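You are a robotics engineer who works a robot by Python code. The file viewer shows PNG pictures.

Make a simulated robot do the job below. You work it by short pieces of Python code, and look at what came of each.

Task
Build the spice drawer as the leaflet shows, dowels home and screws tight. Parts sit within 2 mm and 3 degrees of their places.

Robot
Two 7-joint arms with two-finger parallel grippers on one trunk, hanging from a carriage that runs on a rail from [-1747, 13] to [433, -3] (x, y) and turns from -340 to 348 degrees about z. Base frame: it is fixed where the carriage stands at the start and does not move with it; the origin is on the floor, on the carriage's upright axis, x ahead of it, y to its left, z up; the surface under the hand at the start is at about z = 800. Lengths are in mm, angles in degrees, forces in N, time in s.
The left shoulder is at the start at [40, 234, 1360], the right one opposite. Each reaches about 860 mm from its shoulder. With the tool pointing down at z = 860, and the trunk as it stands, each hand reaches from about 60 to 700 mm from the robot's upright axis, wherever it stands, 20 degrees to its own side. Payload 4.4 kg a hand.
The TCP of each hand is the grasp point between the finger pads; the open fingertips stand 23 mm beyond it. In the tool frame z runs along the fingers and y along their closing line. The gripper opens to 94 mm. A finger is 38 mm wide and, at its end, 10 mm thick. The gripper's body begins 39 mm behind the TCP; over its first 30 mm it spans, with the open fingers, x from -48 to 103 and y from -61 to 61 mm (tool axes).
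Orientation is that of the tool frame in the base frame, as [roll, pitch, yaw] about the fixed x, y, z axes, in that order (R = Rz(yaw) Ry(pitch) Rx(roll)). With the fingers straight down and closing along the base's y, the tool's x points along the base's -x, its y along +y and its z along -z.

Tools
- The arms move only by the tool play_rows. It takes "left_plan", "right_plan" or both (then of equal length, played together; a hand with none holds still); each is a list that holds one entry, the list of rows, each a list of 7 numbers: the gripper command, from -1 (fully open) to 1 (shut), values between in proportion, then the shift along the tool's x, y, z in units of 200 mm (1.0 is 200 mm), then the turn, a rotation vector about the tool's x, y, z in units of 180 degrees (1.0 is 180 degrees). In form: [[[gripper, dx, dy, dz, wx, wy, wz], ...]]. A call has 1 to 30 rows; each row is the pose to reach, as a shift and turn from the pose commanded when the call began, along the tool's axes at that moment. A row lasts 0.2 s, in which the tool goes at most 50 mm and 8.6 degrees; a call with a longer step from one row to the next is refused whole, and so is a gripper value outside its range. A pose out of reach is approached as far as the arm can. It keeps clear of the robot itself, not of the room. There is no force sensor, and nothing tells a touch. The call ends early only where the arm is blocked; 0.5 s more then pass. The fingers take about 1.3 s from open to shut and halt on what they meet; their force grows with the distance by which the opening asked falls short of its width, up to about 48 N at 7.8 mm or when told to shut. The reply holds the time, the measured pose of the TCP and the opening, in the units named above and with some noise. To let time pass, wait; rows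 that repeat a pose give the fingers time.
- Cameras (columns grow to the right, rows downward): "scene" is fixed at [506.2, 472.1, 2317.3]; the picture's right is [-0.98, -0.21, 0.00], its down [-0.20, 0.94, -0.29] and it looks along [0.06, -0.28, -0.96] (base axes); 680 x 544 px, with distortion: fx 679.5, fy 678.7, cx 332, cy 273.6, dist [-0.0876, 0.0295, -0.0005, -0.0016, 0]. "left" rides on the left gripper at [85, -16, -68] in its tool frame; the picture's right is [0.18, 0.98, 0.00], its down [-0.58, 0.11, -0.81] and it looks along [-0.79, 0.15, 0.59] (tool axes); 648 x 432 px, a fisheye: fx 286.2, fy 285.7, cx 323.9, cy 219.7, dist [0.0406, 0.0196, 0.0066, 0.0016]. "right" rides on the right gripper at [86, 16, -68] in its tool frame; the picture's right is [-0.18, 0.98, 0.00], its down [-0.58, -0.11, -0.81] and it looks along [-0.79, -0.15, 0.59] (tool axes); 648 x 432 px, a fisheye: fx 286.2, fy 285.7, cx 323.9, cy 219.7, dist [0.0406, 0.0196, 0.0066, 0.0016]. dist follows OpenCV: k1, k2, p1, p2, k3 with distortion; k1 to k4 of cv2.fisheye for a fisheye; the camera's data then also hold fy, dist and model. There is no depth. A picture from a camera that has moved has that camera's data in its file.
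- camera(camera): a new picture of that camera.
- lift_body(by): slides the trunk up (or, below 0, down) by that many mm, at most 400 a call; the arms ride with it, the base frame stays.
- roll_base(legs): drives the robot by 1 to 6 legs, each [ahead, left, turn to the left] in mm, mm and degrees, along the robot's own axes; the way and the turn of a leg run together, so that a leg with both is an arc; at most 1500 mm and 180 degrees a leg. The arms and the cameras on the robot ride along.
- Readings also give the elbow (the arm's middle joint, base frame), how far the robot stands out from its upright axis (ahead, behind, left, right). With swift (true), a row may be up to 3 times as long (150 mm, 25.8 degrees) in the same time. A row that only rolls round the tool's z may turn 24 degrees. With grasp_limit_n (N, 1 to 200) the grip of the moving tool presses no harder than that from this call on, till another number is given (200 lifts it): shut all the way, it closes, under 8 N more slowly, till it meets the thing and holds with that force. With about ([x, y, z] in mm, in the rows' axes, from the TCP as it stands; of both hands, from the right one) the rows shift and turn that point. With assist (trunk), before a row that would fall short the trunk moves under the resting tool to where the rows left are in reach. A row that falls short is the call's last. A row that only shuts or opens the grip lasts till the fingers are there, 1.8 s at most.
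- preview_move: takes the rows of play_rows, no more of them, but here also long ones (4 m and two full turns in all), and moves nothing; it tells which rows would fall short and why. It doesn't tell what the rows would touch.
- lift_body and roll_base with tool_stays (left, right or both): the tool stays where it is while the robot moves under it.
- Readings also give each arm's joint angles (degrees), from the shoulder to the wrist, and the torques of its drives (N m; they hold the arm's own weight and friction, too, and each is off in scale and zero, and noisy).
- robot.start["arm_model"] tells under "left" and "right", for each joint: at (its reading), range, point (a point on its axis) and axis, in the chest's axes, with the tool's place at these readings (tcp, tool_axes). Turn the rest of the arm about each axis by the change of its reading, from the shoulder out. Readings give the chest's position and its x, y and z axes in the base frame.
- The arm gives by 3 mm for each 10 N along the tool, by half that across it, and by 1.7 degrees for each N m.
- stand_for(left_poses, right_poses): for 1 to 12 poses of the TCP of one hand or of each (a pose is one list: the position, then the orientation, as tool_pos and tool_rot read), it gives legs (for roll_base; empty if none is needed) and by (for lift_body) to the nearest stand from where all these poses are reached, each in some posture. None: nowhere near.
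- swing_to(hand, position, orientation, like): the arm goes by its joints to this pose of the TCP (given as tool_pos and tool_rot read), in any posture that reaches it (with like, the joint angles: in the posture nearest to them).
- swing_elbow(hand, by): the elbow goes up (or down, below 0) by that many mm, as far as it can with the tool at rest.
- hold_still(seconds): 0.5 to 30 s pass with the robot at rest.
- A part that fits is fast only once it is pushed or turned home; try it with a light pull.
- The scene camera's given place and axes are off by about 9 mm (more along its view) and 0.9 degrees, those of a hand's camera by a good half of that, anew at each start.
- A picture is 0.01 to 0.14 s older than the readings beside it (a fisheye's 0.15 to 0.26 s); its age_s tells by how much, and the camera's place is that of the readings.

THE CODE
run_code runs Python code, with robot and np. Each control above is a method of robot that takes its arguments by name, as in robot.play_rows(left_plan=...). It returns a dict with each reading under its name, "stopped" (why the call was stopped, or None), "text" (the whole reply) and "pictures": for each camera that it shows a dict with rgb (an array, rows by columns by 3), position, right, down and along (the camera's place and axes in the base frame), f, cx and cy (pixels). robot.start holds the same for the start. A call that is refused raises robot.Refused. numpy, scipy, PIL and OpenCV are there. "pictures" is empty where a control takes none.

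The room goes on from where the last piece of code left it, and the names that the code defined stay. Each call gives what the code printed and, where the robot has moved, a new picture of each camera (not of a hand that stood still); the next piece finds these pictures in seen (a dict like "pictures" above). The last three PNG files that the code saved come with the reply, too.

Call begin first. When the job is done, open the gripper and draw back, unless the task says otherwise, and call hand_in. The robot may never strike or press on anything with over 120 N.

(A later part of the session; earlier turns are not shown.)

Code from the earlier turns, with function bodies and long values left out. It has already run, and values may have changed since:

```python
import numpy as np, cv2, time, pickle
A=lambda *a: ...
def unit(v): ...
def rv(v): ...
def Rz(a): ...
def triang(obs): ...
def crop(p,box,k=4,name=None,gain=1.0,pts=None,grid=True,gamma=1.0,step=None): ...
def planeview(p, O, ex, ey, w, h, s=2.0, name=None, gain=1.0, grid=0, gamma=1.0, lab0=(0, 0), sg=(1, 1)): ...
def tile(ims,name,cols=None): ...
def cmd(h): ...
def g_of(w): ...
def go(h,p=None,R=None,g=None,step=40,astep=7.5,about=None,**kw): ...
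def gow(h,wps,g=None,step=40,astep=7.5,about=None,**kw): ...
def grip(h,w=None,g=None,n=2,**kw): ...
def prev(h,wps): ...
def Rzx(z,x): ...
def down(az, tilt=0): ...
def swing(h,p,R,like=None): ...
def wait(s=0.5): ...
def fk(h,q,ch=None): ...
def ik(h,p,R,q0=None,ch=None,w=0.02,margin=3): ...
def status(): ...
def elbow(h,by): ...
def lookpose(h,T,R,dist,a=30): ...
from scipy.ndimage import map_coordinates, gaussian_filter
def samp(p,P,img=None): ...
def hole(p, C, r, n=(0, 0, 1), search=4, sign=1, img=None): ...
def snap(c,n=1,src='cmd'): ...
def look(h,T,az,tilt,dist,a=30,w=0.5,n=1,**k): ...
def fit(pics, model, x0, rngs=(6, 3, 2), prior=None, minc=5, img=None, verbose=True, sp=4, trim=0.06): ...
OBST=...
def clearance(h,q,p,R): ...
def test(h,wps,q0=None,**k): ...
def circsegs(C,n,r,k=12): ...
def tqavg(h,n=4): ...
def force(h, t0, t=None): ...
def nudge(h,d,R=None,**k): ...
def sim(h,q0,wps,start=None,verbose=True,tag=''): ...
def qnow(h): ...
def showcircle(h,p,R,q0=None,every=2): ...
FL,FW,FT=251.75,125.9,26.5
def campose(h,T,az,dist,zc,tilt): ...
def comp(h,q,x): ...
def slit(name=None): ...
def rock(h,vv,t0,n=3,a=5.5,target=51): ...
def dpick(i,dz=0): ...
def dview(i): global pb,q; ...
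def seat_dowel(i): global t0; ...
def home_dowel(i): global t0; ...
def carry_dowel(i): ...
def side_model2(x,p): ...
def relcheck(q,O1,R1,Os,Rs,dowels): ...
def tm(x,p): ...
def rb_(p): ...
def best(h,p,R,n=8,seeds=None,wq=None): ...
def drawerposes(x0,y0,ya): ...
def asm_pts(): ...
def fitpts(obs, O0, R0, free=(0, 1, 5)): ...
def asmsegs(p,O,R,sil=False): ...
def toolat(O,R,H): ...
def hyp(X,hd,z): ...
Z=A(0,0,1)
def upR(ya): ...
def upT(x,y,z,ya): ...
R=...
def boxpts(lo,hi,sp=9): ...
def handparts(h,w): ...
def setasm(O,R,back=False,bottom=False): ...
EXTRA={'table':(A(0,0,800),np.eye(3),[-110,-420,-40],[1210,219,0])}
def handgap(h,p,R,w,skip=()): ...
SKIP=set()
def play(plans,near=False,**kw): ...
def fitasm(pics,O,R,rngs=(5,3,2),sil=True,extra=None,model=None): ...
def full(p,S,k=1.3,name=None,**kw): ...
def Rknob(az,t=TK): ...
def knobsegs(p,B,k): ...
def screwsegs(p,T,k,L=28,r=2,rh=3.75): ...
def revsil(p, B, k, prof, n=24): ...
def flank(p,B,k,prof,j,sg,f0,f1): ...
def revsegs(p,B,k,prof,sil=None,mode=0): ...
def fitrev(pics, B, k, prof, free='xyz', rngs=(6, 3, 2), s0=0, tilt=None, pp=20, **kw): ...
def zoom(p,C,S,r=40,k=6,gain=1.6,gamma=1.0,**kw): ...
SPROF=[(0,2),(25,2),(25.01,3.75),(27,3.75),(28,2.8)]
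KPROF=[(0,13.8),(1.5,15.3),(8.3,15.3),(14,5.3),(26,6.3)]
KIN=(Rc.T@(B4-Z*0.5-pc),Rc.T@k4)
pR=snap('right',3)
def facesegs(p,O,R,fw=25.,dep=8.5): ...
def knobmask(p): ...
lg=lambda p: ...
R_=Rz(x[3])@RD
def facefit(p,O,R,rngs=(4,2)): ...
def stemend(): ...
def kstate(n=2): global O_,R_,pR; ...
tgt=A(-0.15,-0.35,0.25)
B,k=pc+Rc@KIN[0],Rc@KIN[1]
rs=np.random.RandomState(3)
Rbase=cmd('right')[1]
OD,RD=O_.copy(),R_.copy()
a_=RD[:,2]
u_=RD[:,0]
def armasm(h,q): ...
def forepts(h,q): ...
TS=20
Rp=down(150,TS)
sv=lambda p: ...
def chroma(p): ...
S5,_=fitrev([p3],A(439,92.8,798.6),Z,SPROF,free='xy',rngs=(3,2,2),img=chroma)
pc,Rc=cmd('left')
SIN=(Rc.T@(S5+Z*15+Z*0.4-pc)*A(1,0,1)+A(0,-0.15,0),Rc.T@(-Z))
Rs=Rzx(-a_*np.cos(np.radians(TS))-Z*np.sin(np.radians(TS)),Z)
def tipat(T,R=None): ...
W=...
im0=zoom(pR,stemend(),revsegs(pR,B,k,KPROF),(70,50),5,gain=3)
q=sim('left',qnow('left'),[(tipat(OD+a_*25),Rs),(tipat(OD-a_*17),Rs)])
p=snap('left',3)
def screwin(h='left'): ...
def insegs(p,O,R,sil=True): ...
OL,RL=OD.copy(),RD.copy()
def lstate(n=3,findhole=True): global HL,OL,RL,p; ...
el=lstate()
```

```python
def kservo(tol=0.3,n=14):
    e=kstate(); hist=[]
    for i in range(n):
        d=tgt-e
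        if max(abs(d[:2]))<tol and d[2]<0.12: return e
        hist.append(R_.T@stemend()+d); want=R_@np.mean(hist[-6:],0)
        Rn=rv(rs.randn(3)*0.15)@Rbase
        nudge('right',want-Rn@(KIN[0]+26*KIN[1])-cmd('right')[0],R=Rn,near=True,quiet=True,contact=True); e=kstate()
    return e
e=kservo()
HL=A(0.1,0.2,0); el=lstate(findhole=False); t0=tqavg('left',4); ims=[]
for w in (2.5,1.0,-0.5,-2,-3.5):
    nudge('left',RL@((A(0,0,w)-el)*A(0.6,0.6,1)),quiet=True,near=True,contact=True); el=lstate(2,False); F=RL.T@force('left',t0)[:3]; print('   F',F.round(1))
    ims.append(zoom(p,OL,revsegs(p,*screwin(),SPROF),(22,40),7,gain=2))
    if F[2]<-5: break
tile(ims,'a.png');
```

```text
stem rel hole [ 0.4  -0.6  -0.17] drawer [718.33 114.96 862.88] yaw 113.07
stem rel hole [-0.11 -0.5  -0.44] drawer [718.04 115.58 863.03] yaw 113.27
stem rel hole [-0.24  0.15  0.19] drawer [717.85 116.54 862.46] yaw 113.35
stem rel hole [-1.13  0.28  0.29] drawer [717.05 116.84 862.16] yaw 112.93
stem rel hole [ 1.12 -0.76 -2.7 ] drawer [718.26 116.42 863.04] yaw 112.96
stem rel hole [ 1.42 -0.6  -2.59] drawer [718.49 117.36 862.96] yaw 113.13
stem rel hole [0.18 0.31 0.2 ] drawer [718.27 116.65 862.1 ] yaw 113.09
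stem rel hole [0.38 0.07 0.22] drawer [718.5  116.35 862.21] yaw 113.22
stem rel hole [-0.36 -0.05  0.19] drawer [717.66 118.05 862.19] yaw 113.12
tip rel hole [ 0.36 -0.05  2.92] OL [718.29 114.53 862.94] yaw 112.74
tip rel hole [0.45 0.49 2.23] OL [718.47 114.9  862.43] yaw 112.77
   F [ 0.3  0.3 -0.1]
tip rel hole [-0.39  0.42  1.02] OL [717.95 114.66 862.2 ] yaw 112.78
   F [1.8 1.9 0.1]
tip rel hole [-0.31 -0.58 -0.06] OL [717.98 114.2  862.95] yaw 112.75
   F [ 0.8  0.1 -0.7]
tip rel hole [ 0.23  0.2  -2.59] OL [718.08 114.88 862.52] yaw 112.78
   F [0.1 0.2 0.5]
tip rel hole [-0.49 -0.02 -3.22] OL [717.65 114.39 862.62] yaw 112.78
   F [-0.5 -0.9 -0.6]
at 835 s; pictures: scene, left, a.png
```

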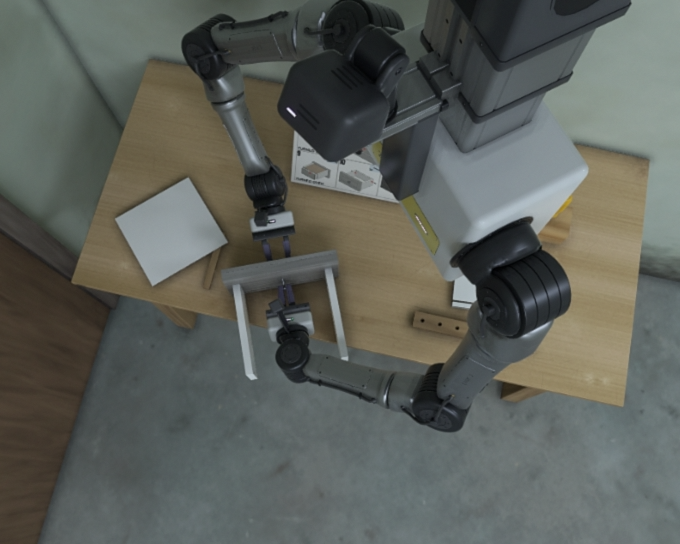

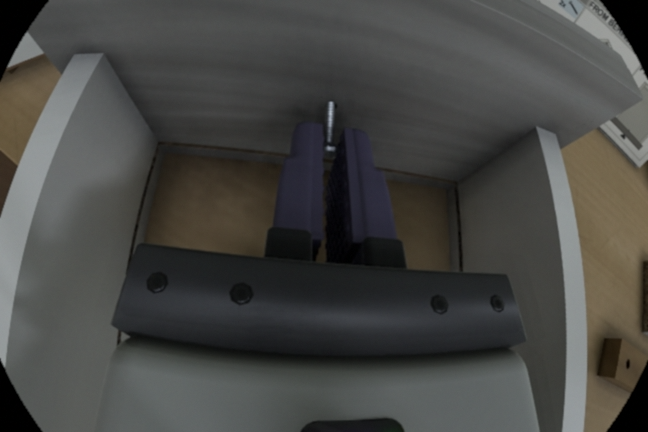

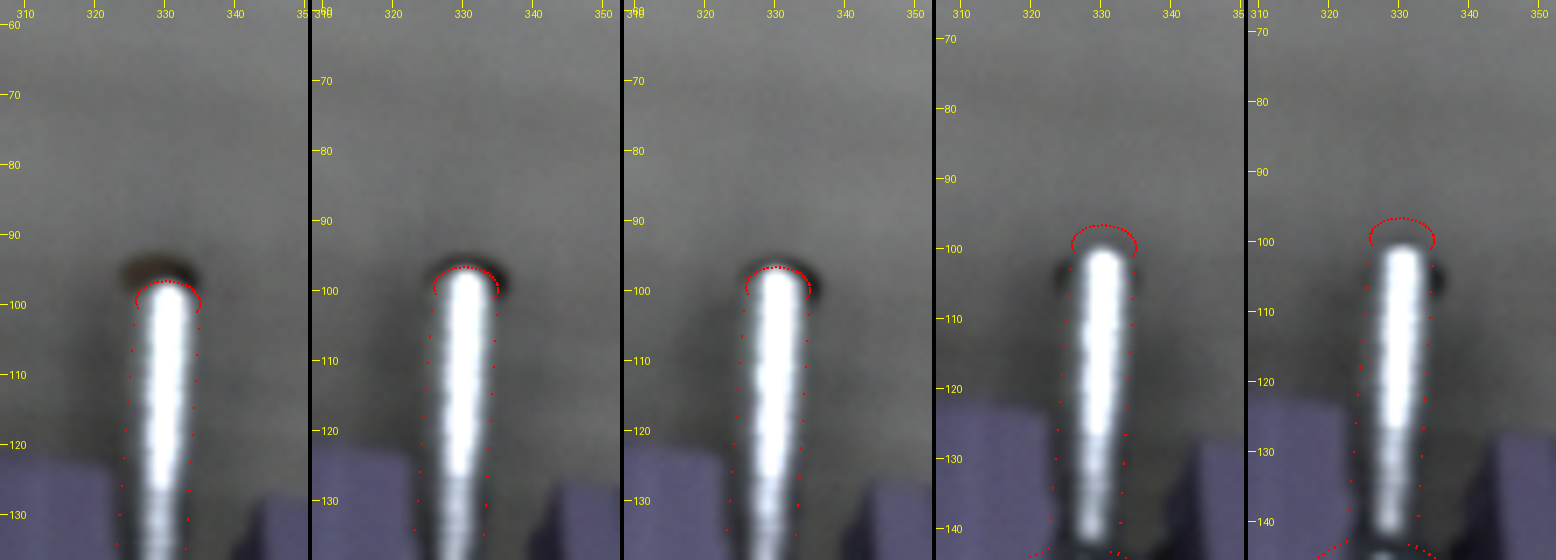

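```python
ims=[]
for w in (-7,-11,-14.5):
    nudge('left',RL@((A(0,0,w)-el)*A(0.6,0.6,1)),quiet=True,near=True,contact=True); el=lstate(2,False); F=RL.T@force('left',t0)[:3]; print('   F',F.round(1))
    if F[2]<-5: break
e=kstate(); t0R=tqavg('right',3)
for w in (-16.5,-18,-19.3,-20.6):
    nudge('left',RL@((A(0,0,w)-el)*A(0.6,0.6,1)),quiet=True,near=True,contact=True); el=lstate(2,False); F=RL.T@force('left',t0)[:3]; print('   F',F.round(1),'FR',(RL.T@force('right',t0R)[:3]).round(1))
    e=kstate()
    ims.append(zoom(p,OL,revsegs(p,*screwin(),SPROF),(28,40),7,gain=2.5))
    if F[2]<-4: break
tile(ims,'a.png');
```

```text
tip rel hole [-0.    0.02 -6.86] OL [717.88 114.34 862.59] yaw 112.77
   F [-0.3 -0.5 -1.3]
tip rel hole [  0.23   0.14 -11.43] OL [717.93 114.83 862.45] yaw 112.74
   F [ 0.1 -0.7 -0.7]
tip rel hole [ -0.3    0.1  -14.03] OL [717.74 114.23 862.41] yaw 112.78
   F [ 0.2  0.3 -0.5]
stem rel hole [-0.41 -0.04  0.19] drawer [717.6  118.03 862.18] yaw 113.15
tip rel hole [  0.02   0.08 -16.42] OL [717.9  114.21 862.37] yaw 112.78
   F [-0.3  0.1 -1.3] FR [-0.9  0.4  0.1]
stem rel hole [-0.41 -0.05  0.19] drawer [717.6  118.02 862.18] yaw 113.15
tip rel hole [  0.01   0.09 -17.71] OL [718.02 113.95 862.32] yaw 112.75
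   F [ 0.5  0.2 -2.9] FR [1.1 0.4 0.6]
stem rel hole [-0.41 -0.05  0.19] drawer [717.6  118.03 862.19] yaw 113.15
tip rel hole [ -0.05   0.09 -18.  ] OL [718.49 112.74 862.26] yaw 112.70
   F [-0.1 -1.7 -4.9] FR [0.6 0.1 0.9]
stem rel hole [-0.44 -0.09 -0.14] drawer [717.44 118.31 862.22] yaw 113.16
at 845 s; pictures: scene, left, a.png
```

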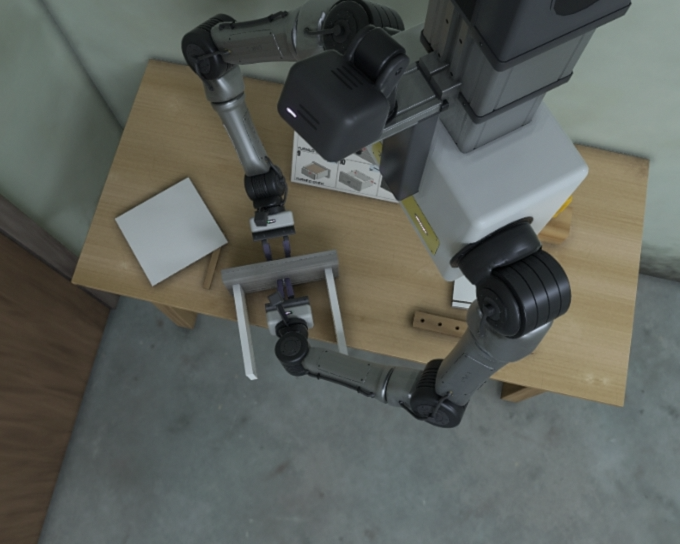

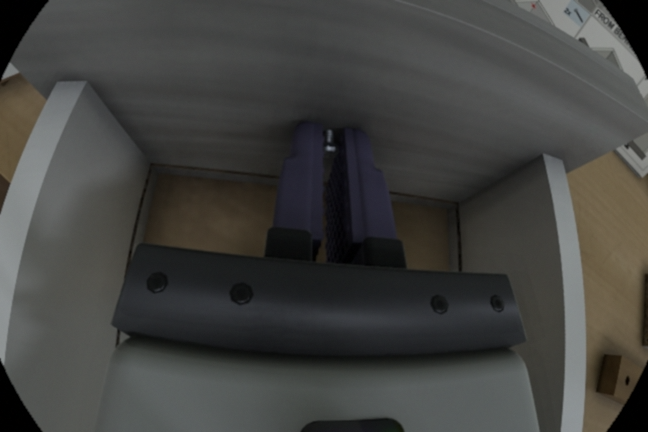

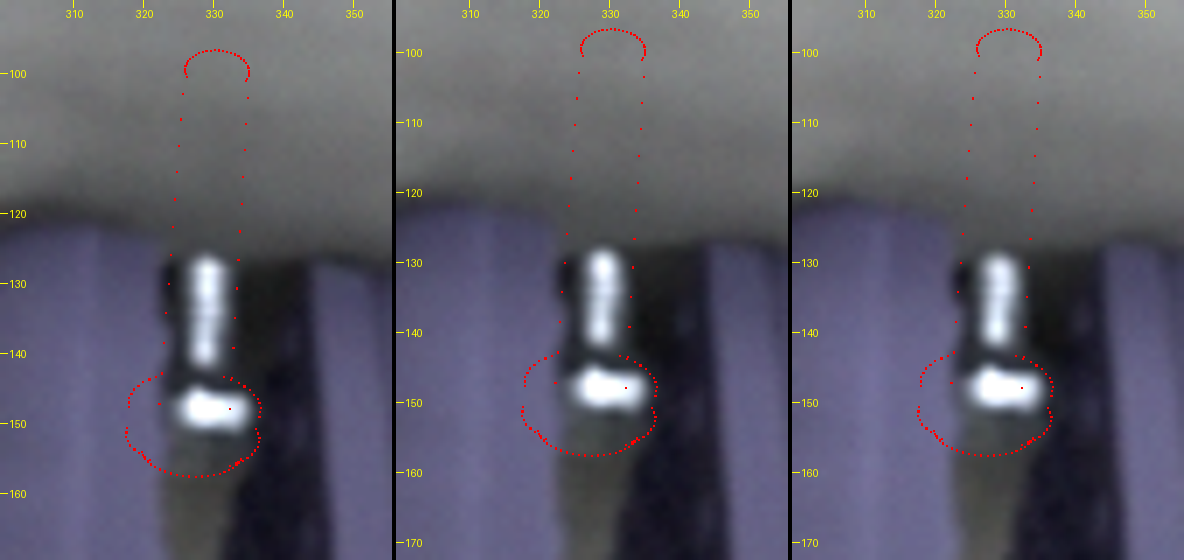

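```python
nudge('left',RL[:,2]*0.8,quiet=True,near=True,contact=True)
grip('left',24,grasp_limit_n=200); wait(0.5)
pa=snap('left',3)
go('left',cmd('left')[0]+RL[:,2]*30,step=8,near=True)
el=lstate(3,False); pb=p
e=kstate()
SP=lambda d:(OL+RL@(HL-A(0,0,d)),RL[:,2])
tile([zoom(pa,OL,revsegs(pa,*SP(17.7),SPROF),(40,40),8,gain=2),zoom(pb,OL,revsegs(pb,*SP(17.7),SPROF),(40,40),8,gain=2)],'a.png');
```

```text
left t=846.1 pos [706.5 142.4 862.5] err [0.22 1.88 1.73] rerr [0.18 0.08 0.09] open 23.6 q [13, 13, -56, 73, 98, -55, 80] 
left t=847.9 pos [693.3 169.3 861.4] err [-1.4   1.11  0.63] rerr [0.2  0.05 0.18] open 23.7 q [13, 16, -54, 74, 100, -57, 79] 
tip rel hole [-0.8   0.29 11.36] OL [717.24 113.78 862.06] yaw 112.67
stem rel hole [-1.24 -0.11  0.2 ] drawer [716.85 117.69 862.25] yaw 113.10
at 849 s; pictures: scene, left, a.png
```

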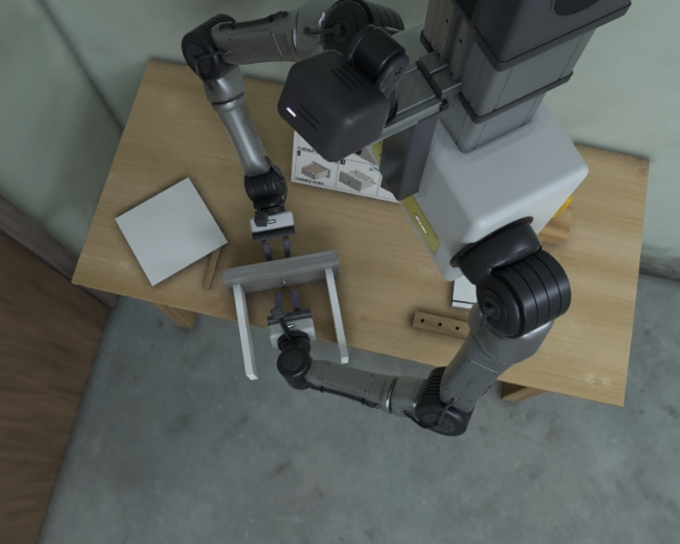

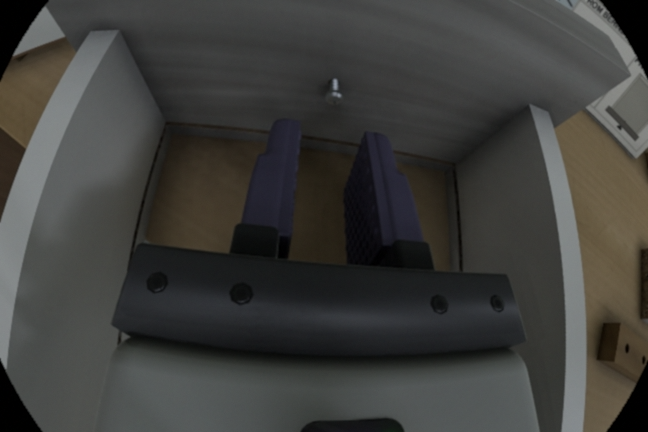

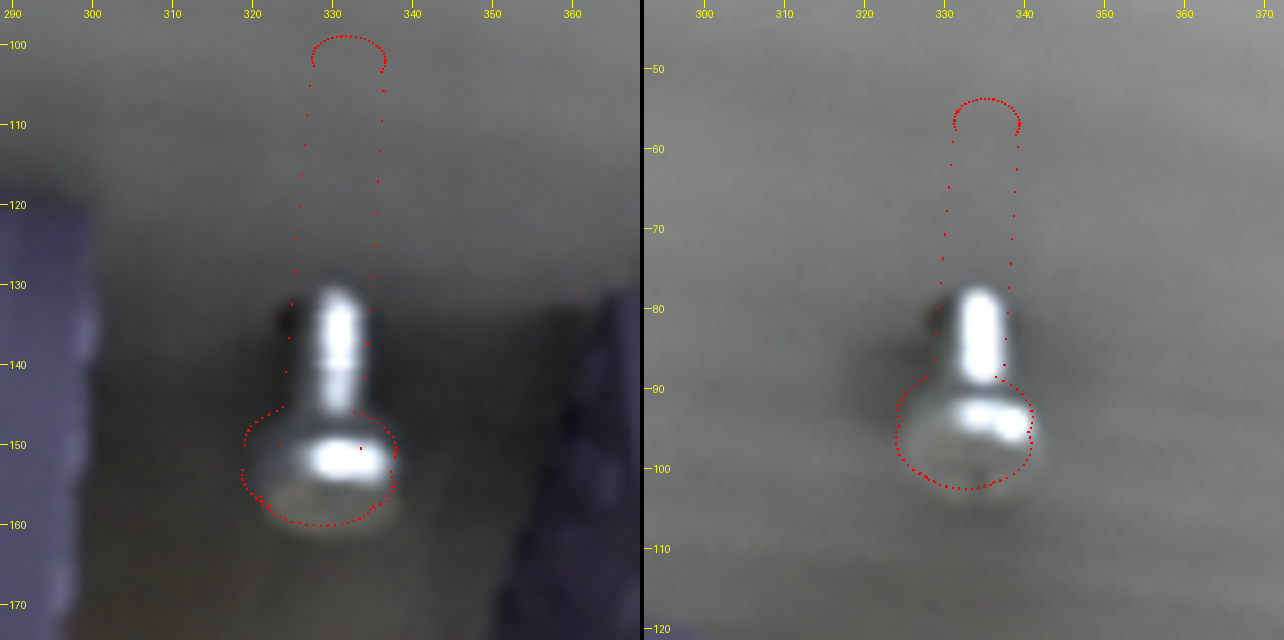

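```python
DG=A(249.4,-161.1,995.6)
for az in (60,100,140,180):
    print(az); b=best('left',A(249,-160,958),down(az),seeds=[A(-40,20,-60,110,0,-70,0)])
    if b: showcircle('left',A(249,-160,958),down(az),b[1],3)
W=[(cmd('left')[0]+a_*20+Z*120,Rs),(A(560,200,1000),down(190,10)),(A(380,50,1020),down(130,0)),(A(270,-80,1045),down(110,0)),(A(249,-160,1040),down(100))]
q=sim('left',qnow('left'),W); prev('left',W+[(A(249,-160,958),down(100))]);
```

```text
60
   [2, -8, -145, 107, 8, -110, -12] [ 344.  142. 1039.] -14 body/drivers mg 2
   [-8, 4, -132, 107, -9, -110, -30] [ 255.  157. 1040.] -14 body/drivers mg 5
   [-22, 13, -115, 107, -26, -104, -49] [ 157.  150. 1070.] -14 body/drivers mg 11
   [-39, 18, -95, 107, -41, -93, -65] [  77.  118. 1126.] -14 body/drivers mg 22
   [-57, 16, -75, 107, -52, -79, -79] [  27.   66. 1203.] -14 body/drivers mg 9
100
   [2, -7, -145, 107, 7, -110, 28] [ 341.  143. 1039.] -14 body/drivers mg 2
   [-10, 5, -130, 107, -12, -109, 7] [ 239.  157. 1042.] -14 body/drivers mg 6
   [-24, 14, -112, 107, -29, -102, -12] [ 144.  147. 1077.] -14 body/drivers mg 13
   [-42, 18, -92, 107, -42, -91, -27] [  68.  112. 1137.] -14 body/drivers mg 24
   [-60, 15, -72, 107, -53, -76, -41] [  23.   56. 1215.] -14 body/drivers mg 6
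140
   [2, -8, -145, 107, 8, -110, 68] [ 344.  142. 1039.] -13 body/drivers mg 2
   [-8, 4, -132, 107, -9, -110, 50] [ 253.  157. 1040.] -13 body/drivers mg 5
   [-22, 13, -115, 107, -26, -104, 31] [ 156.  149. 1070.] -13 body/drivers mg 11
   [-39, 18, -95, 107, -41, -93, 15] [  77.  118. 1127.] -13 body/drivers mg 22
   [-57, 16, -74, 107, -52, -79, 1] [  27.   65. 1204.] -13 body/drivers mg 9
180
   [2, -8, -145, 107, 8, -110, 108] [ 344.  142. 1039.] -9 body/drivers mg 2
   [-7, 3, -133, 107, -7, -110, 92] [ 264.  156. 1039.] -9 body/drivers mg 5
   [-21, 12, -117, 107, -25, -105, 73] [ 165.  151. 1066.] -9 body/drivers mg 10
   [-37, 17, -97, 107, -39, -94, 56] [  83.  122. 1120.] -9 body/drivers mg 21
   [-56, 16, -76, 107, -51, -80, 42] [  30.   71. 1195.] -9 body/drivers mg 10
 left [687. 187. 981.] q [16, 26, -54, 99, 95, -56, 101] elb [ 307.  380. 1078.] clr 87 body/table e 0 mg 43
 left [ 560.  200. 1000.] q [38, 33, -94, 134, 26, -93, 69] elb [ 353.  468. 1147.] clr 170 body/table e 0 mg 10
 left [ 380.   50. 1020.] q [34, 11, -130, 143, 20, -112, 51] elb [ 428.  359. 1089.] clr 174 body/drivers e 3 mg 1
 left [ 270.  -80. 1045.] q [19, -14, -146, 132, 28, -114, 56] elb [ 452.  178. 1061.] clr 84 body/drivers e 21 mg 1
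 left [ 249. -160. 1040.] q [6, -16, -146, 119, 21, -114, 39] elb [ 395.  117. 1052.] clr 68 body/drivers e 22 mg 1
left hand would fall short: row 4, 5, 6 (row 4: joint 1, 7 at its end (1 is at the shoulder); short by 64.0 mm and 127.0 degrees; another posture of the arm reaches the last pose; with assist the robot looks for a place from which the rows are in reach)
at 849 s; pictures: scene
```

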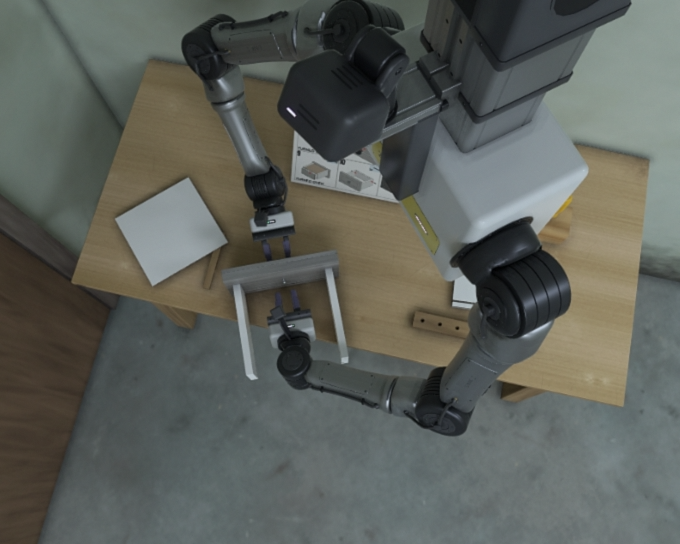

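```python
def jsim(h,q0,q1,w=60,n=11):
    for t in np.linspace(0,1,n):
        q=q0+(q1-q0)*t; P_,R_,J=fk(h,q); print(P_.round(),'wr',J[5].round(),'elb',J[3].round(),'%.0f %s %s'%clearance(h,q,P_,R_),handgap(h,P_,R_,w)[0])
q0=sim('left',qnow('left'),[(cmd('left')[0]+a_*30+Z*110,Rs),(A(540,260,980),down(170,10))])
T1=(A(225,-40,985),down(110,10))
q1,e=ik('left',*T1,A(-42,25,-88,115,-35,-90,-15),w=0.01); print(q1.round(),e)
jsim('left',q0,q1)
sim('left',q1,[(A(235,-90,1030),down(100,0)),(A(249,-160,1035),down(100)),(A(249,-160,958),down(100)),(A(249,-160,1050),down(100))]);
```

```text
left [683. 196. 971.] q [15, 26, -53, 97, 97, -57, 98] elb [ 304.  381. 1079.] clr 102 body/table e 0 mg 44
 left [540. 260. 980.] q [34, 45, -87, 132, 29, -81, 38] elb [ 279.  492. 1172.] clr 159 body/table e 0 mg 12
[-38.  41. -91. 130. -35. -81. -19.] 0.0008676152534171136
[540. 260. 980.] wr [ 512.  265. 1140.] elb [ 279.  492. 1172.] 204 body table (72.8, 'finger', 'sideB')
[511. 233. 956.] wr [ 486.  240. 1116.] elb [ 257.  471. 1152.] 180 body table (50.4, 'finger', 'sideB')
[480. 205. 937.] wr [ 457.  213. 1097.] elb [ 234.  448. 1136.] 161 body table (43.6, 'finger', 'sideB')
[448. 175. 923.] wr [ 427.  184. 1084.] elb [ 209.  424. 1124.] 147 body table (72.3, 'finger', 'sideB')
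[414. 144. 915.] wr [ 396.  155. 1076.] elb [ 183.  400. 1117.] 139 body table (89.6, 'finger', 'table')
[381. 112. 913.] wr [ 364.  126. 1073.] elb [ 156.  375. 1113.] 137 body table (87.3, 'finger', 'table')
[347.  80. 916.] wr [ 332.   96. 1077.] elb [ 129.  349. 1115.] 141 body table (90.7, 'finger', 'table')
[314.  48. 925.] wr [ 300.   67. 1086.] elb [ 102.  324. 1121.] 142 body drivers (99.6, 'finger', 'table')
[282.  17. 940.] wr [ 270.   38. 1100.] elb [  75.  299. 1132.] 115 body drivers (114.1, 'finger', 'table')
[253. -12. 960.] wr [ 242.   11. 1120.] elb [  50.  275. 1148.] 91 body drivers (134.0, 'finger', 'table')
[225. -40. 985.] wr [ 215.  -14. 1145.] elb [  27.  253. 1168.] 76 body drivers (159.1, 'finger', 'table')
 left [ 235.  -90. 1030.] q [-43, 28, -96, 127, -46, -100, -32] elb [  34.  165. 1157.] clr 67 body/drivers e 0 mg 15
 left [ 249. -160. 1035.] q [-46, 18, -97, 117, -48, -101, -31] elb [  53.   99. 1155.] clr 61 body/drivers e 0 mg 14
 left [ 249. -160.  958.] q [-41, 18, -93, 107, -42, -92, -27] elb [  69.  113. 1135.] clr -14 body/drivers e 0 mg 19
 left [ 249. -160. 1050.] q [-47, 17, -98, 118, -50, -103, -32] elb [  50.   94. 1160.] clr 32 body/drivers e 0 mg 12
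at 849 s; pictures: none, as the robot has not moved
```

```python
gow('left',[(cmd('left')[0]+a_*30+Z*110,Rs),(A(530,270,995),down(170,10))],g=g_of(94),step=30)
swing('left',*T1,like=q1); status()
pics=[]
for az,tl,T in [(110,25,A(235,-75,985)),(150,25,A(185,-105,1015))]:
    print(az); test('left',[(T,down(az,tl))]); prev('left',[(T,down(az,tl))])
wait(0.5); p=snap('left',2); full(p,[(A(246,-157.2,871),DG)],2,'a.png');
```

```text
left t=854.3 pos [529.2 270.6 995.4] err [-0.8  0.6  0.4] rerr [ 0.33  0.15 -0.05] open 93.8 q [35, 48, -87, 135, 31, -82, 38] 
left t=857.7 pos [225.4 -41.6 985.6] err [ 0.4 -1.6  0.6] rerr [ 0.22 -0.02 -0.08] open 93.8 q [-38, 41, -90, 130, -36, -81, -20] 
left t=857.7 pos [225.4 -41.6 985.6] err [ 0.4 -1.6  0.6] rerr [ 0.22 -0.02 -0.08] open 93.8 q [-38, 41, -90, 130, -36, -81, -20] 
   elbow [24.3, 249.2, 1172.2] tq [-12.85, 3.24, -3.14, 6.66, -0.17, -0.14, 0.32]
right t=857.7 pos [740.5  64.4 864.9] err [-0.04 -1.48 -1.  ] rerr [-0.02  0.21 -0.02] open 30.0 q [44, 44, -123, 93, -121, -34, -19] 
   elbow [907.3, -225.3, 1192.5] tq [9.9, 2.26, 2.29, 3.93, -0.06, -1.15, -0.18]
robot [428.6, -5.3, 39.4] chest [428.5, -4.9, 1409.2]
110
left [-35.  41. -93. 129. -29. -65. -18.] elbow [  34.  262. 1162.] clear (np.float64(55.405211114027736), 'body', 'drivers')
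every row is in reach
150
left [-51.  41. -91. 119. -66. -62.  34.] elbow [ -12.  220. 1218.] clear (np.float64(40.18965380396291), 'body', 'drivers')
every row is in reach
at 858 s; pictures: scene, left, a.png
```

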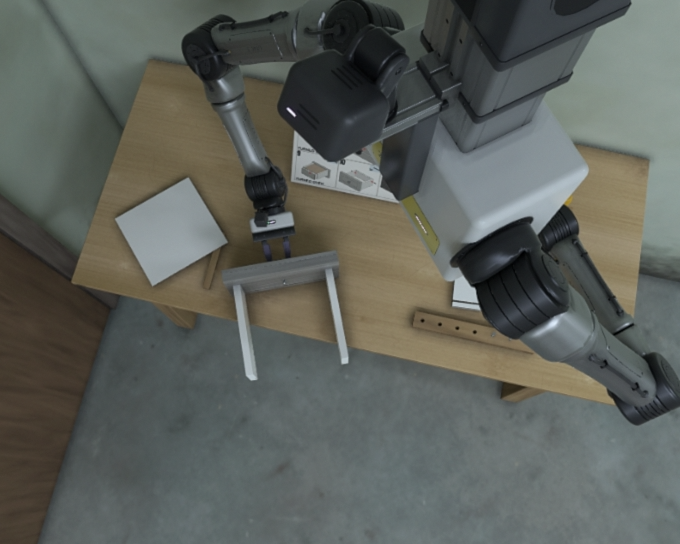

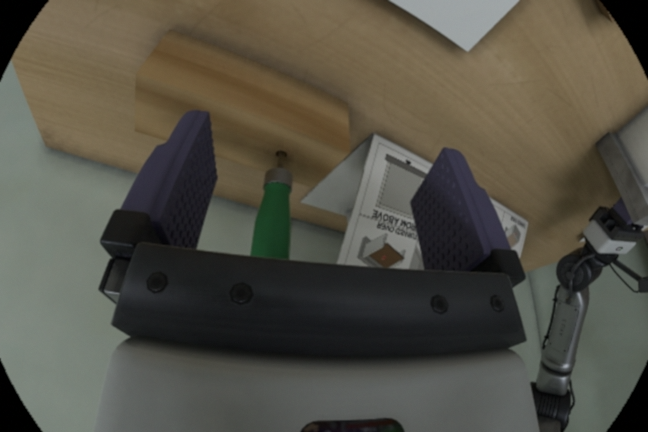

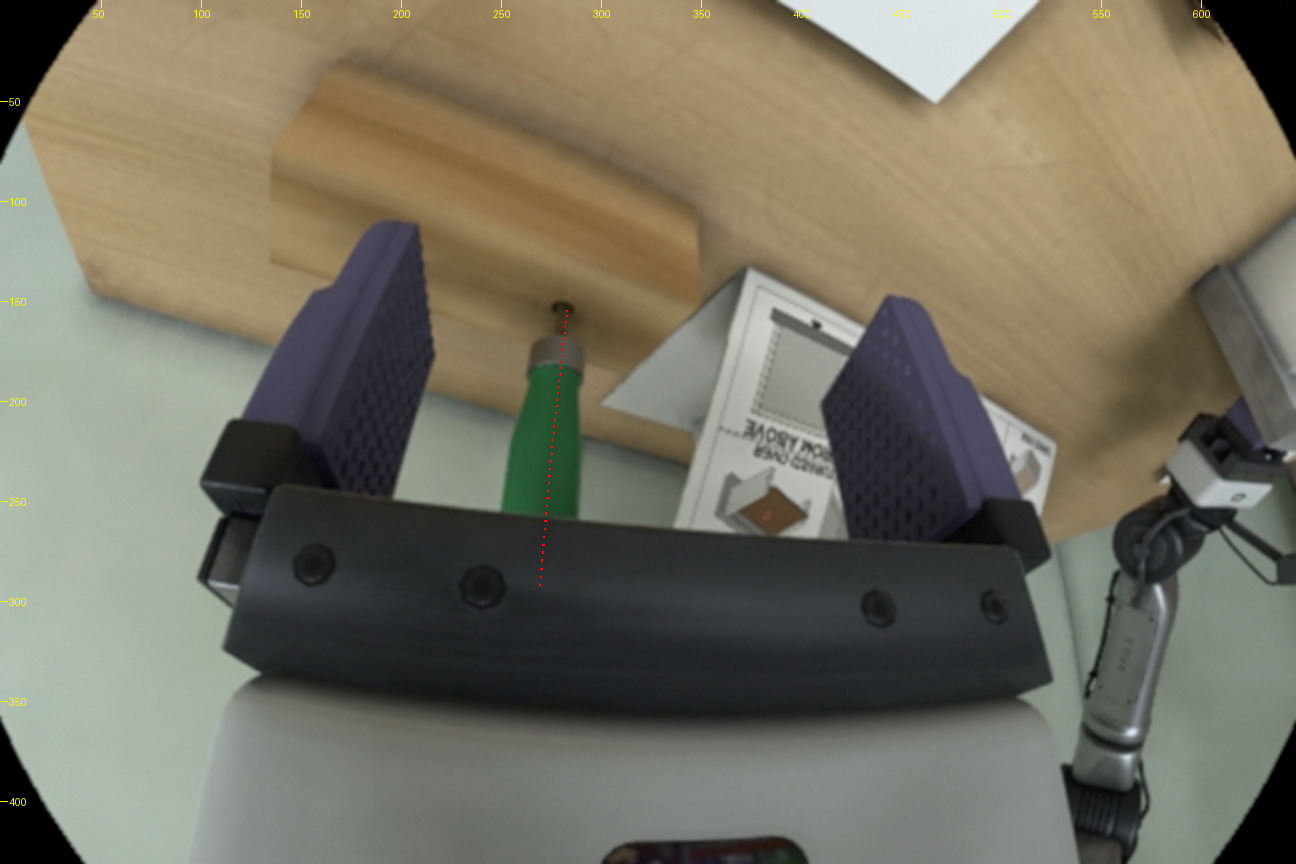

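```python
OBST['drivers']=(A(0,0,800),np.eye(3),[110,-200,0],[290,-125,72])
EXTRA['green']=(A(248,-159.5,871),np.eye(3),[-18,-18,0],[18,18,126]); EXTRA['yellow']=(A(160,-157.5,871),np.eye(3),[-18,-18,0],[18,18,126])
EXTRA['block']=OBST['drivers']; EXTRA['leaflet']=OBST['leaflet']
TG=A(247,-159,940); pics=[]
for az,tl in [(110,35),(70,35)]:
    pics.append(look('left',TG,az,tl,190,32,n=2)); print(cmd('left')[0],qnow('left').round())
R=down(150,35); print(lookpose('left',TG,R,190,32)); test('left',[(lookpose('left',TG,R,190,32),R)])
pics.append(look('left',TG,145,30,200,32,n=2)); print(cmd('left')[0],qnow('left').round())
tile([zoom(q,TG,[(A(246,-157.2,871),DG)],(45,110),4) for q in pics],'a.png');
```

```text
Traceback (most recent call last):
  File "code166", line 6, in <module>
    pics.append(look('left',TG,az,tl,190,32,n=2)); print(cmd('left')[0],qnow('left').round())
                ~~~~^^^^^^^^^^^^^^^^^^^^^^^^^^^^
Stop: hand guard left row 3/4 (0.0, 'finger', 'yellow')
at 858 s; pictures: none, as the robot has not moved
```

```python
V=[]
for az,tl,d,a in [(105,30,215,36),(65,30,215,36),(140,20,215,30)]:
    R=down(az,tl); T=lookpose('left',TG,R,d,a); print(T.round(),handgap('left',T,R,60)[0]); V.append((T,R))
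sim('left',qnow('left'),V); prev('left',V);
```

```text
[ 217.  -76. 1011.] (27.0, 'finger', 'yellow')
[ 277.  -76. 1011.] (38.0, 'finger', 'green')
[ 198. -123. 1043.] (17.7, 'finger', 'yellow')
 left [ 217.  -76. 1011.] q [-35, 45, -96, 132, -28, -62, -22] elb [  29.  282. 1174.] clr 163 body/drivers e 0 mg 12
 left [ 277.  -76. 1011.] q [-16, 30, -101, 135, 4, -91, -57] elb [ 133.  263. 1084.] clr 164 body/leaflet e 0 mg 9
 left [ 198. -123. 1043.] q [-50, 36, -96, 123, -59, -73, 17] elb [  -4.  198. 1204.] clr 168 body/leaflet e 0 mg 9
every row is in reach
at 858 s; pictures: scene
```

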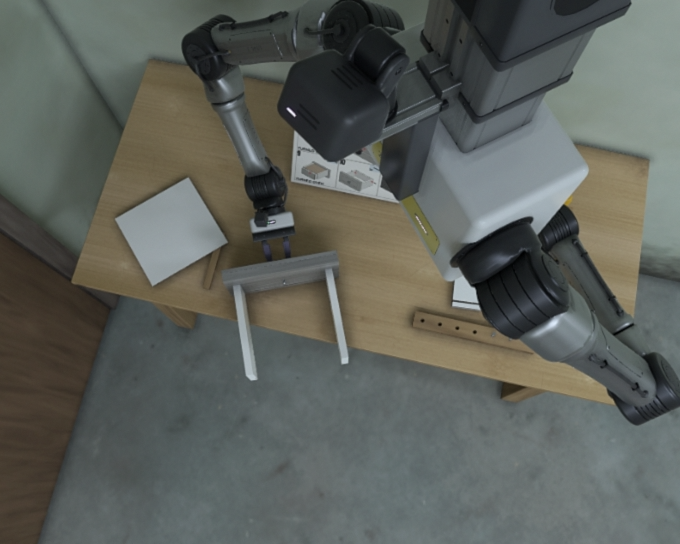

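```python
pics=[]
for i in (1,0,2):
    T,R=V[i]
    go('left',T+Z*(8 if i==2 else 0),R,g=g_of(70),step=25); wait(0.5); pics.append(snap('left',3))
tile([zoom(q,TG,[(A(246,-157.2,871),DG)],(50,90),5) for q in pics],'a.png');
```

```text
left t=860.1 pos [ 276.1  -75.9 1011.3] err [-1.    0.47  0.77] rerr [ 0.09 -0.04 -0.1 ] open 69.6 q [-20, 31, -97, 135, 3, -92, -62] 
left t=862.2 pos [ 217.4  -76.9 1010.1] err [ 0.46 -0.55 -0.43] rerr [ 0.05  0.19 -0.1 ] open 69.6 q [-39, 45, -91, 132, -27, -60, -26] 
left t=864.1 pos [ 198.  -123.3 1051.1] err [ 0.27 -0.23  0.34] rerr [-0.   0.   0.3] open 69.6 q [-54, 37, -92, 124, -60, -70, 15]
at 865 s; pictures: scene, left, a.png
```

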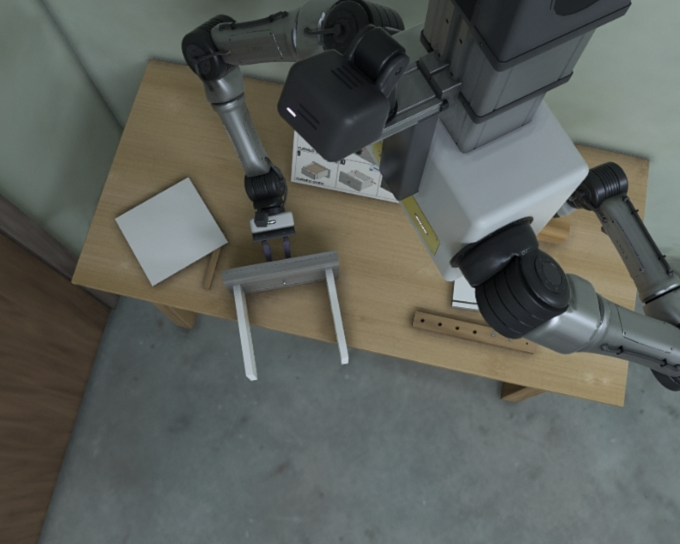

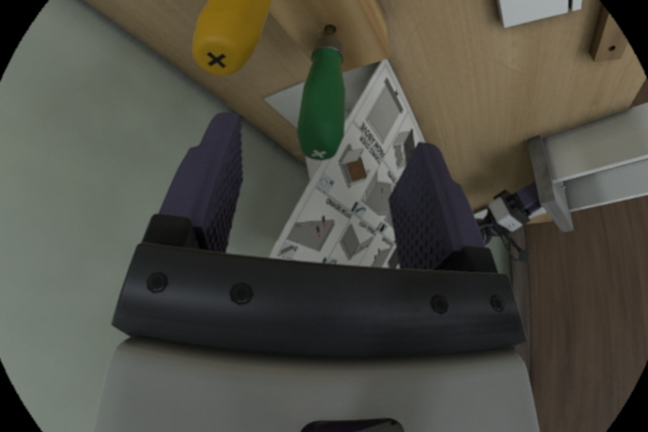

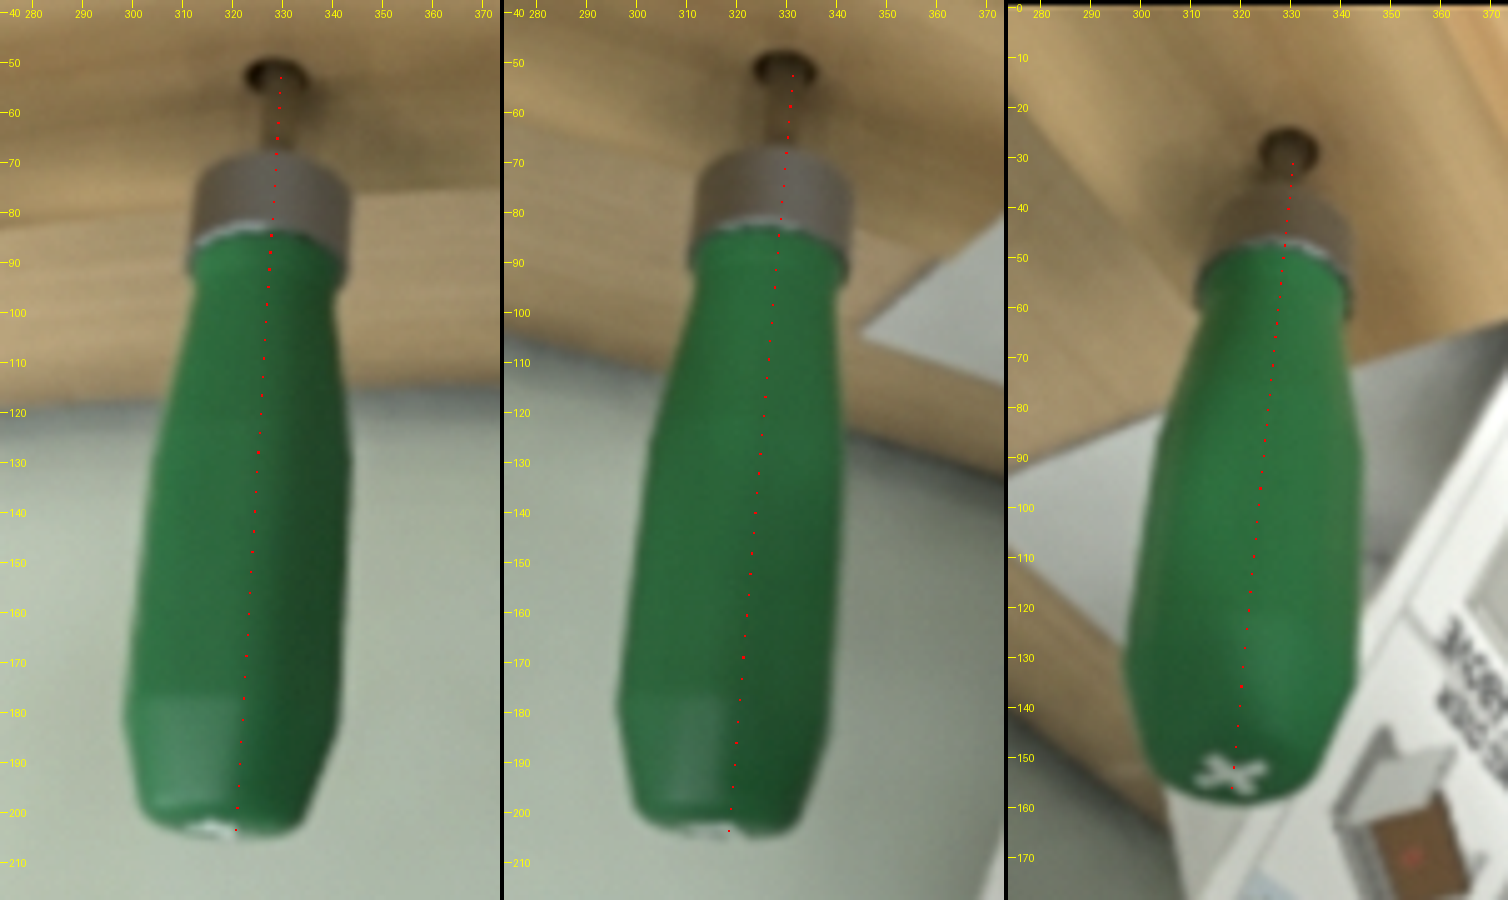

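```python
def green(p): a=cv2.GaussianBlur(p['rgb'].astype(np.float32),(0,0),0.6)+3; return 100*np.log(a[...,1]**2/(a[...,0]*a[...,2]))
def widths(p,B,k,ss,img,rmax=22):
    out=[]
    for s in ss:
        C=B+k*s; n=unit(np.cross(k,C-p['position'])); t=np.arange(-rmax,rmax,0.1)
        v=np.mean([samp(p,C+k*d+t[:,None]*n,img) for d in (-1,0,1)],0)
        m=len(t)//2; r=[]
        for sg in (-1,1):
            w=v[m::sg] if sg>0 else v[m::-1]; d=-gaussian_filter(w,5,order=1); i=np.argmax(d[40:])+40; r.append(i*0.1)
        out.append((s,C+n*(r[1]-r[0])/2,n,r[0]+r[1]))
    return out
H0,_=triang([(pics[0],(328.3,53)),(pics[1],(329.6,51.5)),(pics[2],(329.5,29))]); print(H0,_)
T0,_=triang([(pics[0],(317,204)),(pics[1],(315.7,204)),(pics[2],(318,153.3))]); print(T0,_)
kd=unit(T0-H0); ss=[42,50,58,66,74,82,90,98,106,112]
Ws=[widths(q,H0,kd,ss,green(q)) for q in pics]
for i,s in enumerate(ss):
    M=np.array([w[i][2] for w in Ws]+[kd]); b=np.array([w[i][2]@w[i][1] for w in Ws]+[kd@(H0+kd*s)]); X=np.linalg.lstsq(M,b,rcond=None)[0]
    print(s,X-(H0+kd*s),(M@X-b)[:3].round(2),[round(w[i][3],1) for w in Ws])
print(kd,np.linalg.norm(T0-H0))
planeview(pics[2],T0+A(-20,20,0),[1,0,0],[0,-1,0],40,40,12,'a.png',grid=10);
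```

```text
[ 244.41 -157.48  870.09] [[-0.2, -0.4], [-0.1, -0.1], [-0.1, 0.5]]
[ 246.8  -159.8   995.98] [[-0.4, -0.4], [0.1, -0.6], [-0.1, 1.2]]
42 [ 0.95 -0.61 -0.03] [-0.21  0.35 -0.24] [np.float64(20.2), np.float64(20.4), np.float64(21.1)]
50 [ 1.03 -0.72 -0.03] [-0.29  0.49 -0.33] [np.float64(21.6), np.float64(21.6), np.float64(22.6)]
58 [ 0.93 -0.81 -0.03] [-0.36  0.62 -0.41] [np.float64(24.0), np.float64(24.1), np.float64(25.1)]
66 [ 0.88 -0.83 -0.03] [-0.36  0.61 -0.4 ] [np.float64(26.3), np.float64(26.4), np.float64(27.8)]
74 [ 0.77 -0.78 -0.03] [-0.37  0.63 -0.42] [np.float64(27.7), np.float64(27.4), np.float64(29.2)]
82 [ 0.79 -0.77 -0.03] [-0.36  0.6  -0.4 ] [np.float64(27.9), np.float64(27.7), np.float64(29.4)]
90 [ 0.69 -0.76 -0.03] [-0.36  0.61 -0.4 ] [np.float64(28.1), np.float64(27.9), np.float64(29.9)]
98 [ 0.64 -0.74 -0.03] [-0.37  0.62 -0.41] [np.float64(28.2), np.float64(28.2), np.float64(29.9)]
106 [ 0.61 -0.83 -0.03] [-0.36  0.61 -0.4 ] [np.float64(28.4), np.float64(28.3), np.float64(29.9)]
112 [ 0.38 -0.77 -0.02] [-0.25  0.42 -0.28] [np.float64(27.9), np.float64(27.3), np.float64(28.9)]
[ 0.02 -0.02  1.  ] 125.93001849700651
at 865 s; pictures: a.png
```

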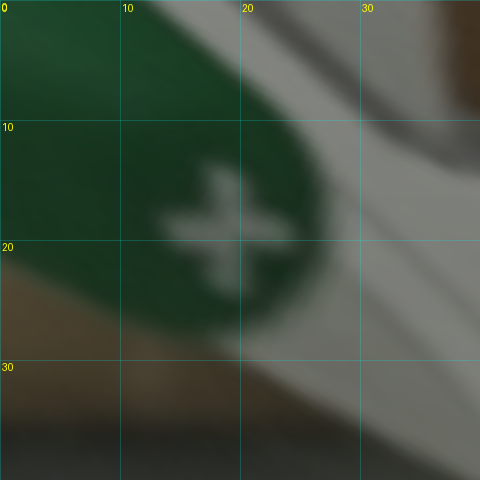

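```python
DA=H0+kd*74+A(0.78,-0.75,0); DK=unit(A(0.0135,-0.0205,1)); DH=H0.copy()
Rd=Rzx(-DK,Rz(106)@A(1,0,0)); pd=DA+DK*15.0
gow('left',[(pd+DK*85+A(-15,15,0),down(120,8)),(pd+DK*75,Rd)],g=g_of(50),step=20); status()
SKIP.add('green')
go('left',pd+DK*30,Rd,step=12); wait(0.5); p1=snap('left',3)
go('left',pd+DK*3,Rd,step=8); wait(0.5); p2=snap('left',3)
for q in (p1,p2):
    print([(s,round(float(n@(C-(DA+DK*(s-74)))),2),round(w,1)) for s,C,n,w in widths(q,DA-DK*74,DK,[42,55,70,85,100],green(q),19)])
tile([full(q,[(DA-DK*74,DA+DK*52)]) for q in (p1,p2)],'a.png');
```

```text
left t=866.4 pos [ 247.3 -160.3 1035. ] err [-0.51  1.14  0.96] rerr [-0.28  0.11 -0.19] open 49.4 q [-49, 18, -94, 116, -51, -99, -28] 
left t=866.4 pos [ 247.3 -160.3 1035. ] err [-0.51  1.14  0.96] rerr [-0.28  0.11 -0.19] open 49.4 q [-49, 18, -94, 116, -51, -99, -28] 
   elbow [41.6, 86.0, 1171.6] tq [-16.76, -1.11, -4.33, 5.43, -0.2, -0.3, 0.16]
right t=866.4 pos [740.5  64.5 865. ] err [-0.04 -1.38 -0.9 ] rerr [-0.02  0.21 -0.02] open 30.0 q [44, 44, -123, 93, -121, -34, -19] 
   elbow [907.3, -225.3, 1192.5] tq [10.1, 3.02, 2.64, 3.68, -0.07, -1.07, -0.21]
robot [428.6, -5.3, 39.4] chest [428.4, -4.8, 1409.4]
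left t=867.7 pos [ 248.1 -161.5  989.2] err [ 0.9  -0.99  0.15] rerr [-0.35 -0.02 -0.09] open 49.4 q [-46, 18, -91, 111, -47, -94, -25] 
left t=869.5 pos [ 247.2 -160.2  962.6] err [ 0.36 -0.24  0.54] rerr [-0.35 -0.02 -0.09] open 49.4 q [-45, 18, -89, 107, -45, -91, -24] 
[(42, -0.75, np.float64(22.9)), (55, -0.8, np.float64(27.2)), (70, -0.9, np.float64(29.2)), (85, -0.9, np.float64(29.6)), (100, -0.85, np.float64(29.9))]
[(42, -0.35, np.float64(22.5)), (55, -0.6, np.float64(26.4)), (70, -0.6, np.float64(29.0)), (85, -0.65, np.float64(29.5)), (100, -0.65, np.float64(30.1))]
at 870 s; pictures: scene, left, a.png
```

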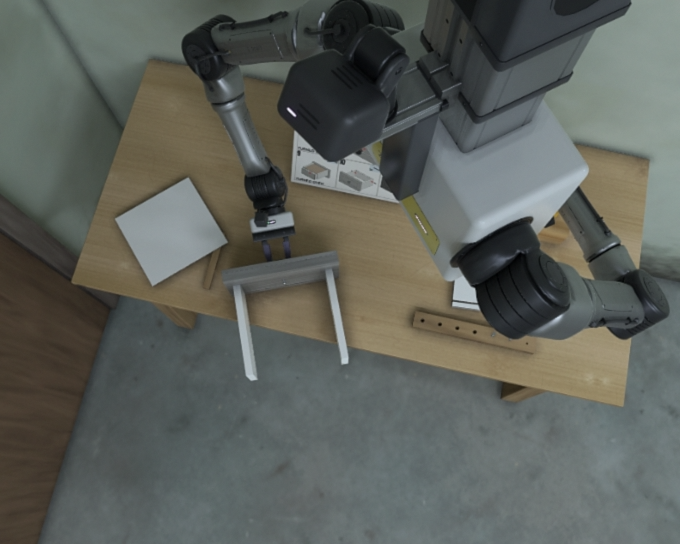

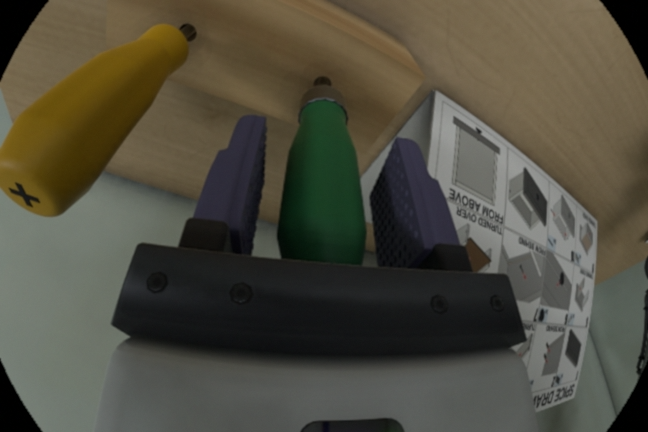

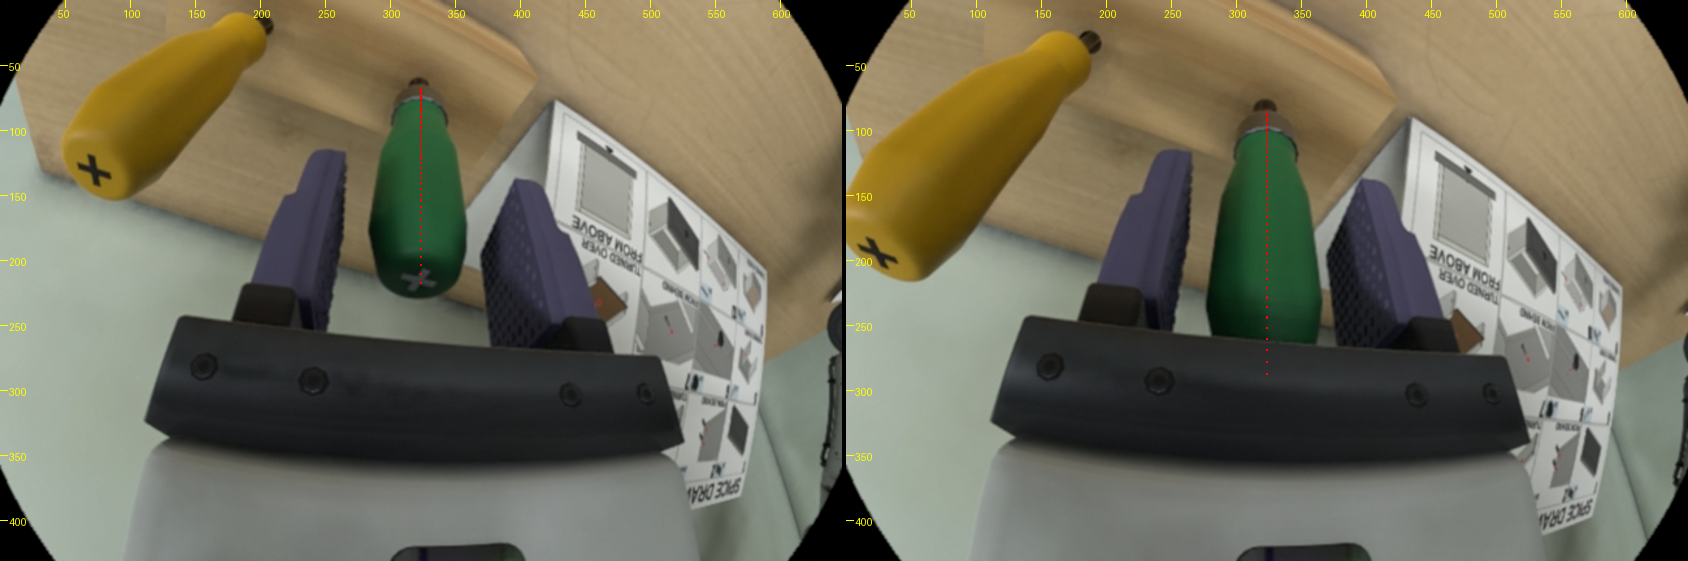

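```python
nudge('left',pd-Rd[:,1]*0.6-cmd('left')[0],near=True)
grip('left',g=1,grasp_limit_n=200); wait(0.5); pg0=snap('left',3)
DPICK=cmd('left')
go('left',cmd('left')[0]+DK*40,step=8); wait(0.5); pg1=snap('left',2)
go('left',cmd('left')[0]+DK*45,step=10); wait(0.5); pg2=snap('left',4)
tile([crop(q,(280,20,370,150),5,gain=1.6) for q in (pg0,pg1,pg2)],'a.png');
```

```text
left t=870.6 pos [ 248.1 -159.5  959.3] err [1.88 0.57 0.24] rerr [-0.35 -0.02 -0.09] open 49.4 q [-45, 18, -89, 107, -45, -90, -24] 
left t=871.8 pos [ 248.1 -159.5  959.1] err [1.88 0.57 0.04] rerr [-0.35 -0.02 -0.09] open 29.9 q [-45, 18, -89, 107, -45, -90, -24] 
left t=873.9 pos [ 245.6 -159.8 1000.5] err [-1.16  1.09  1.45] rerr [-0.35 -0.02 -0.09] open 29.9 q [-48, 18, -91, 112, -48, -95, -26] 
left t=875.8 pos [ 246.  -161.2 1043.4] err [-1.37  0.61 -0.64] rerr [-0.23 -0.09  0.01] open 29.9 q [-50, 18, -94, 117, -52, -100, -29]
at 876 s; pictures: scene, left, a.png
```

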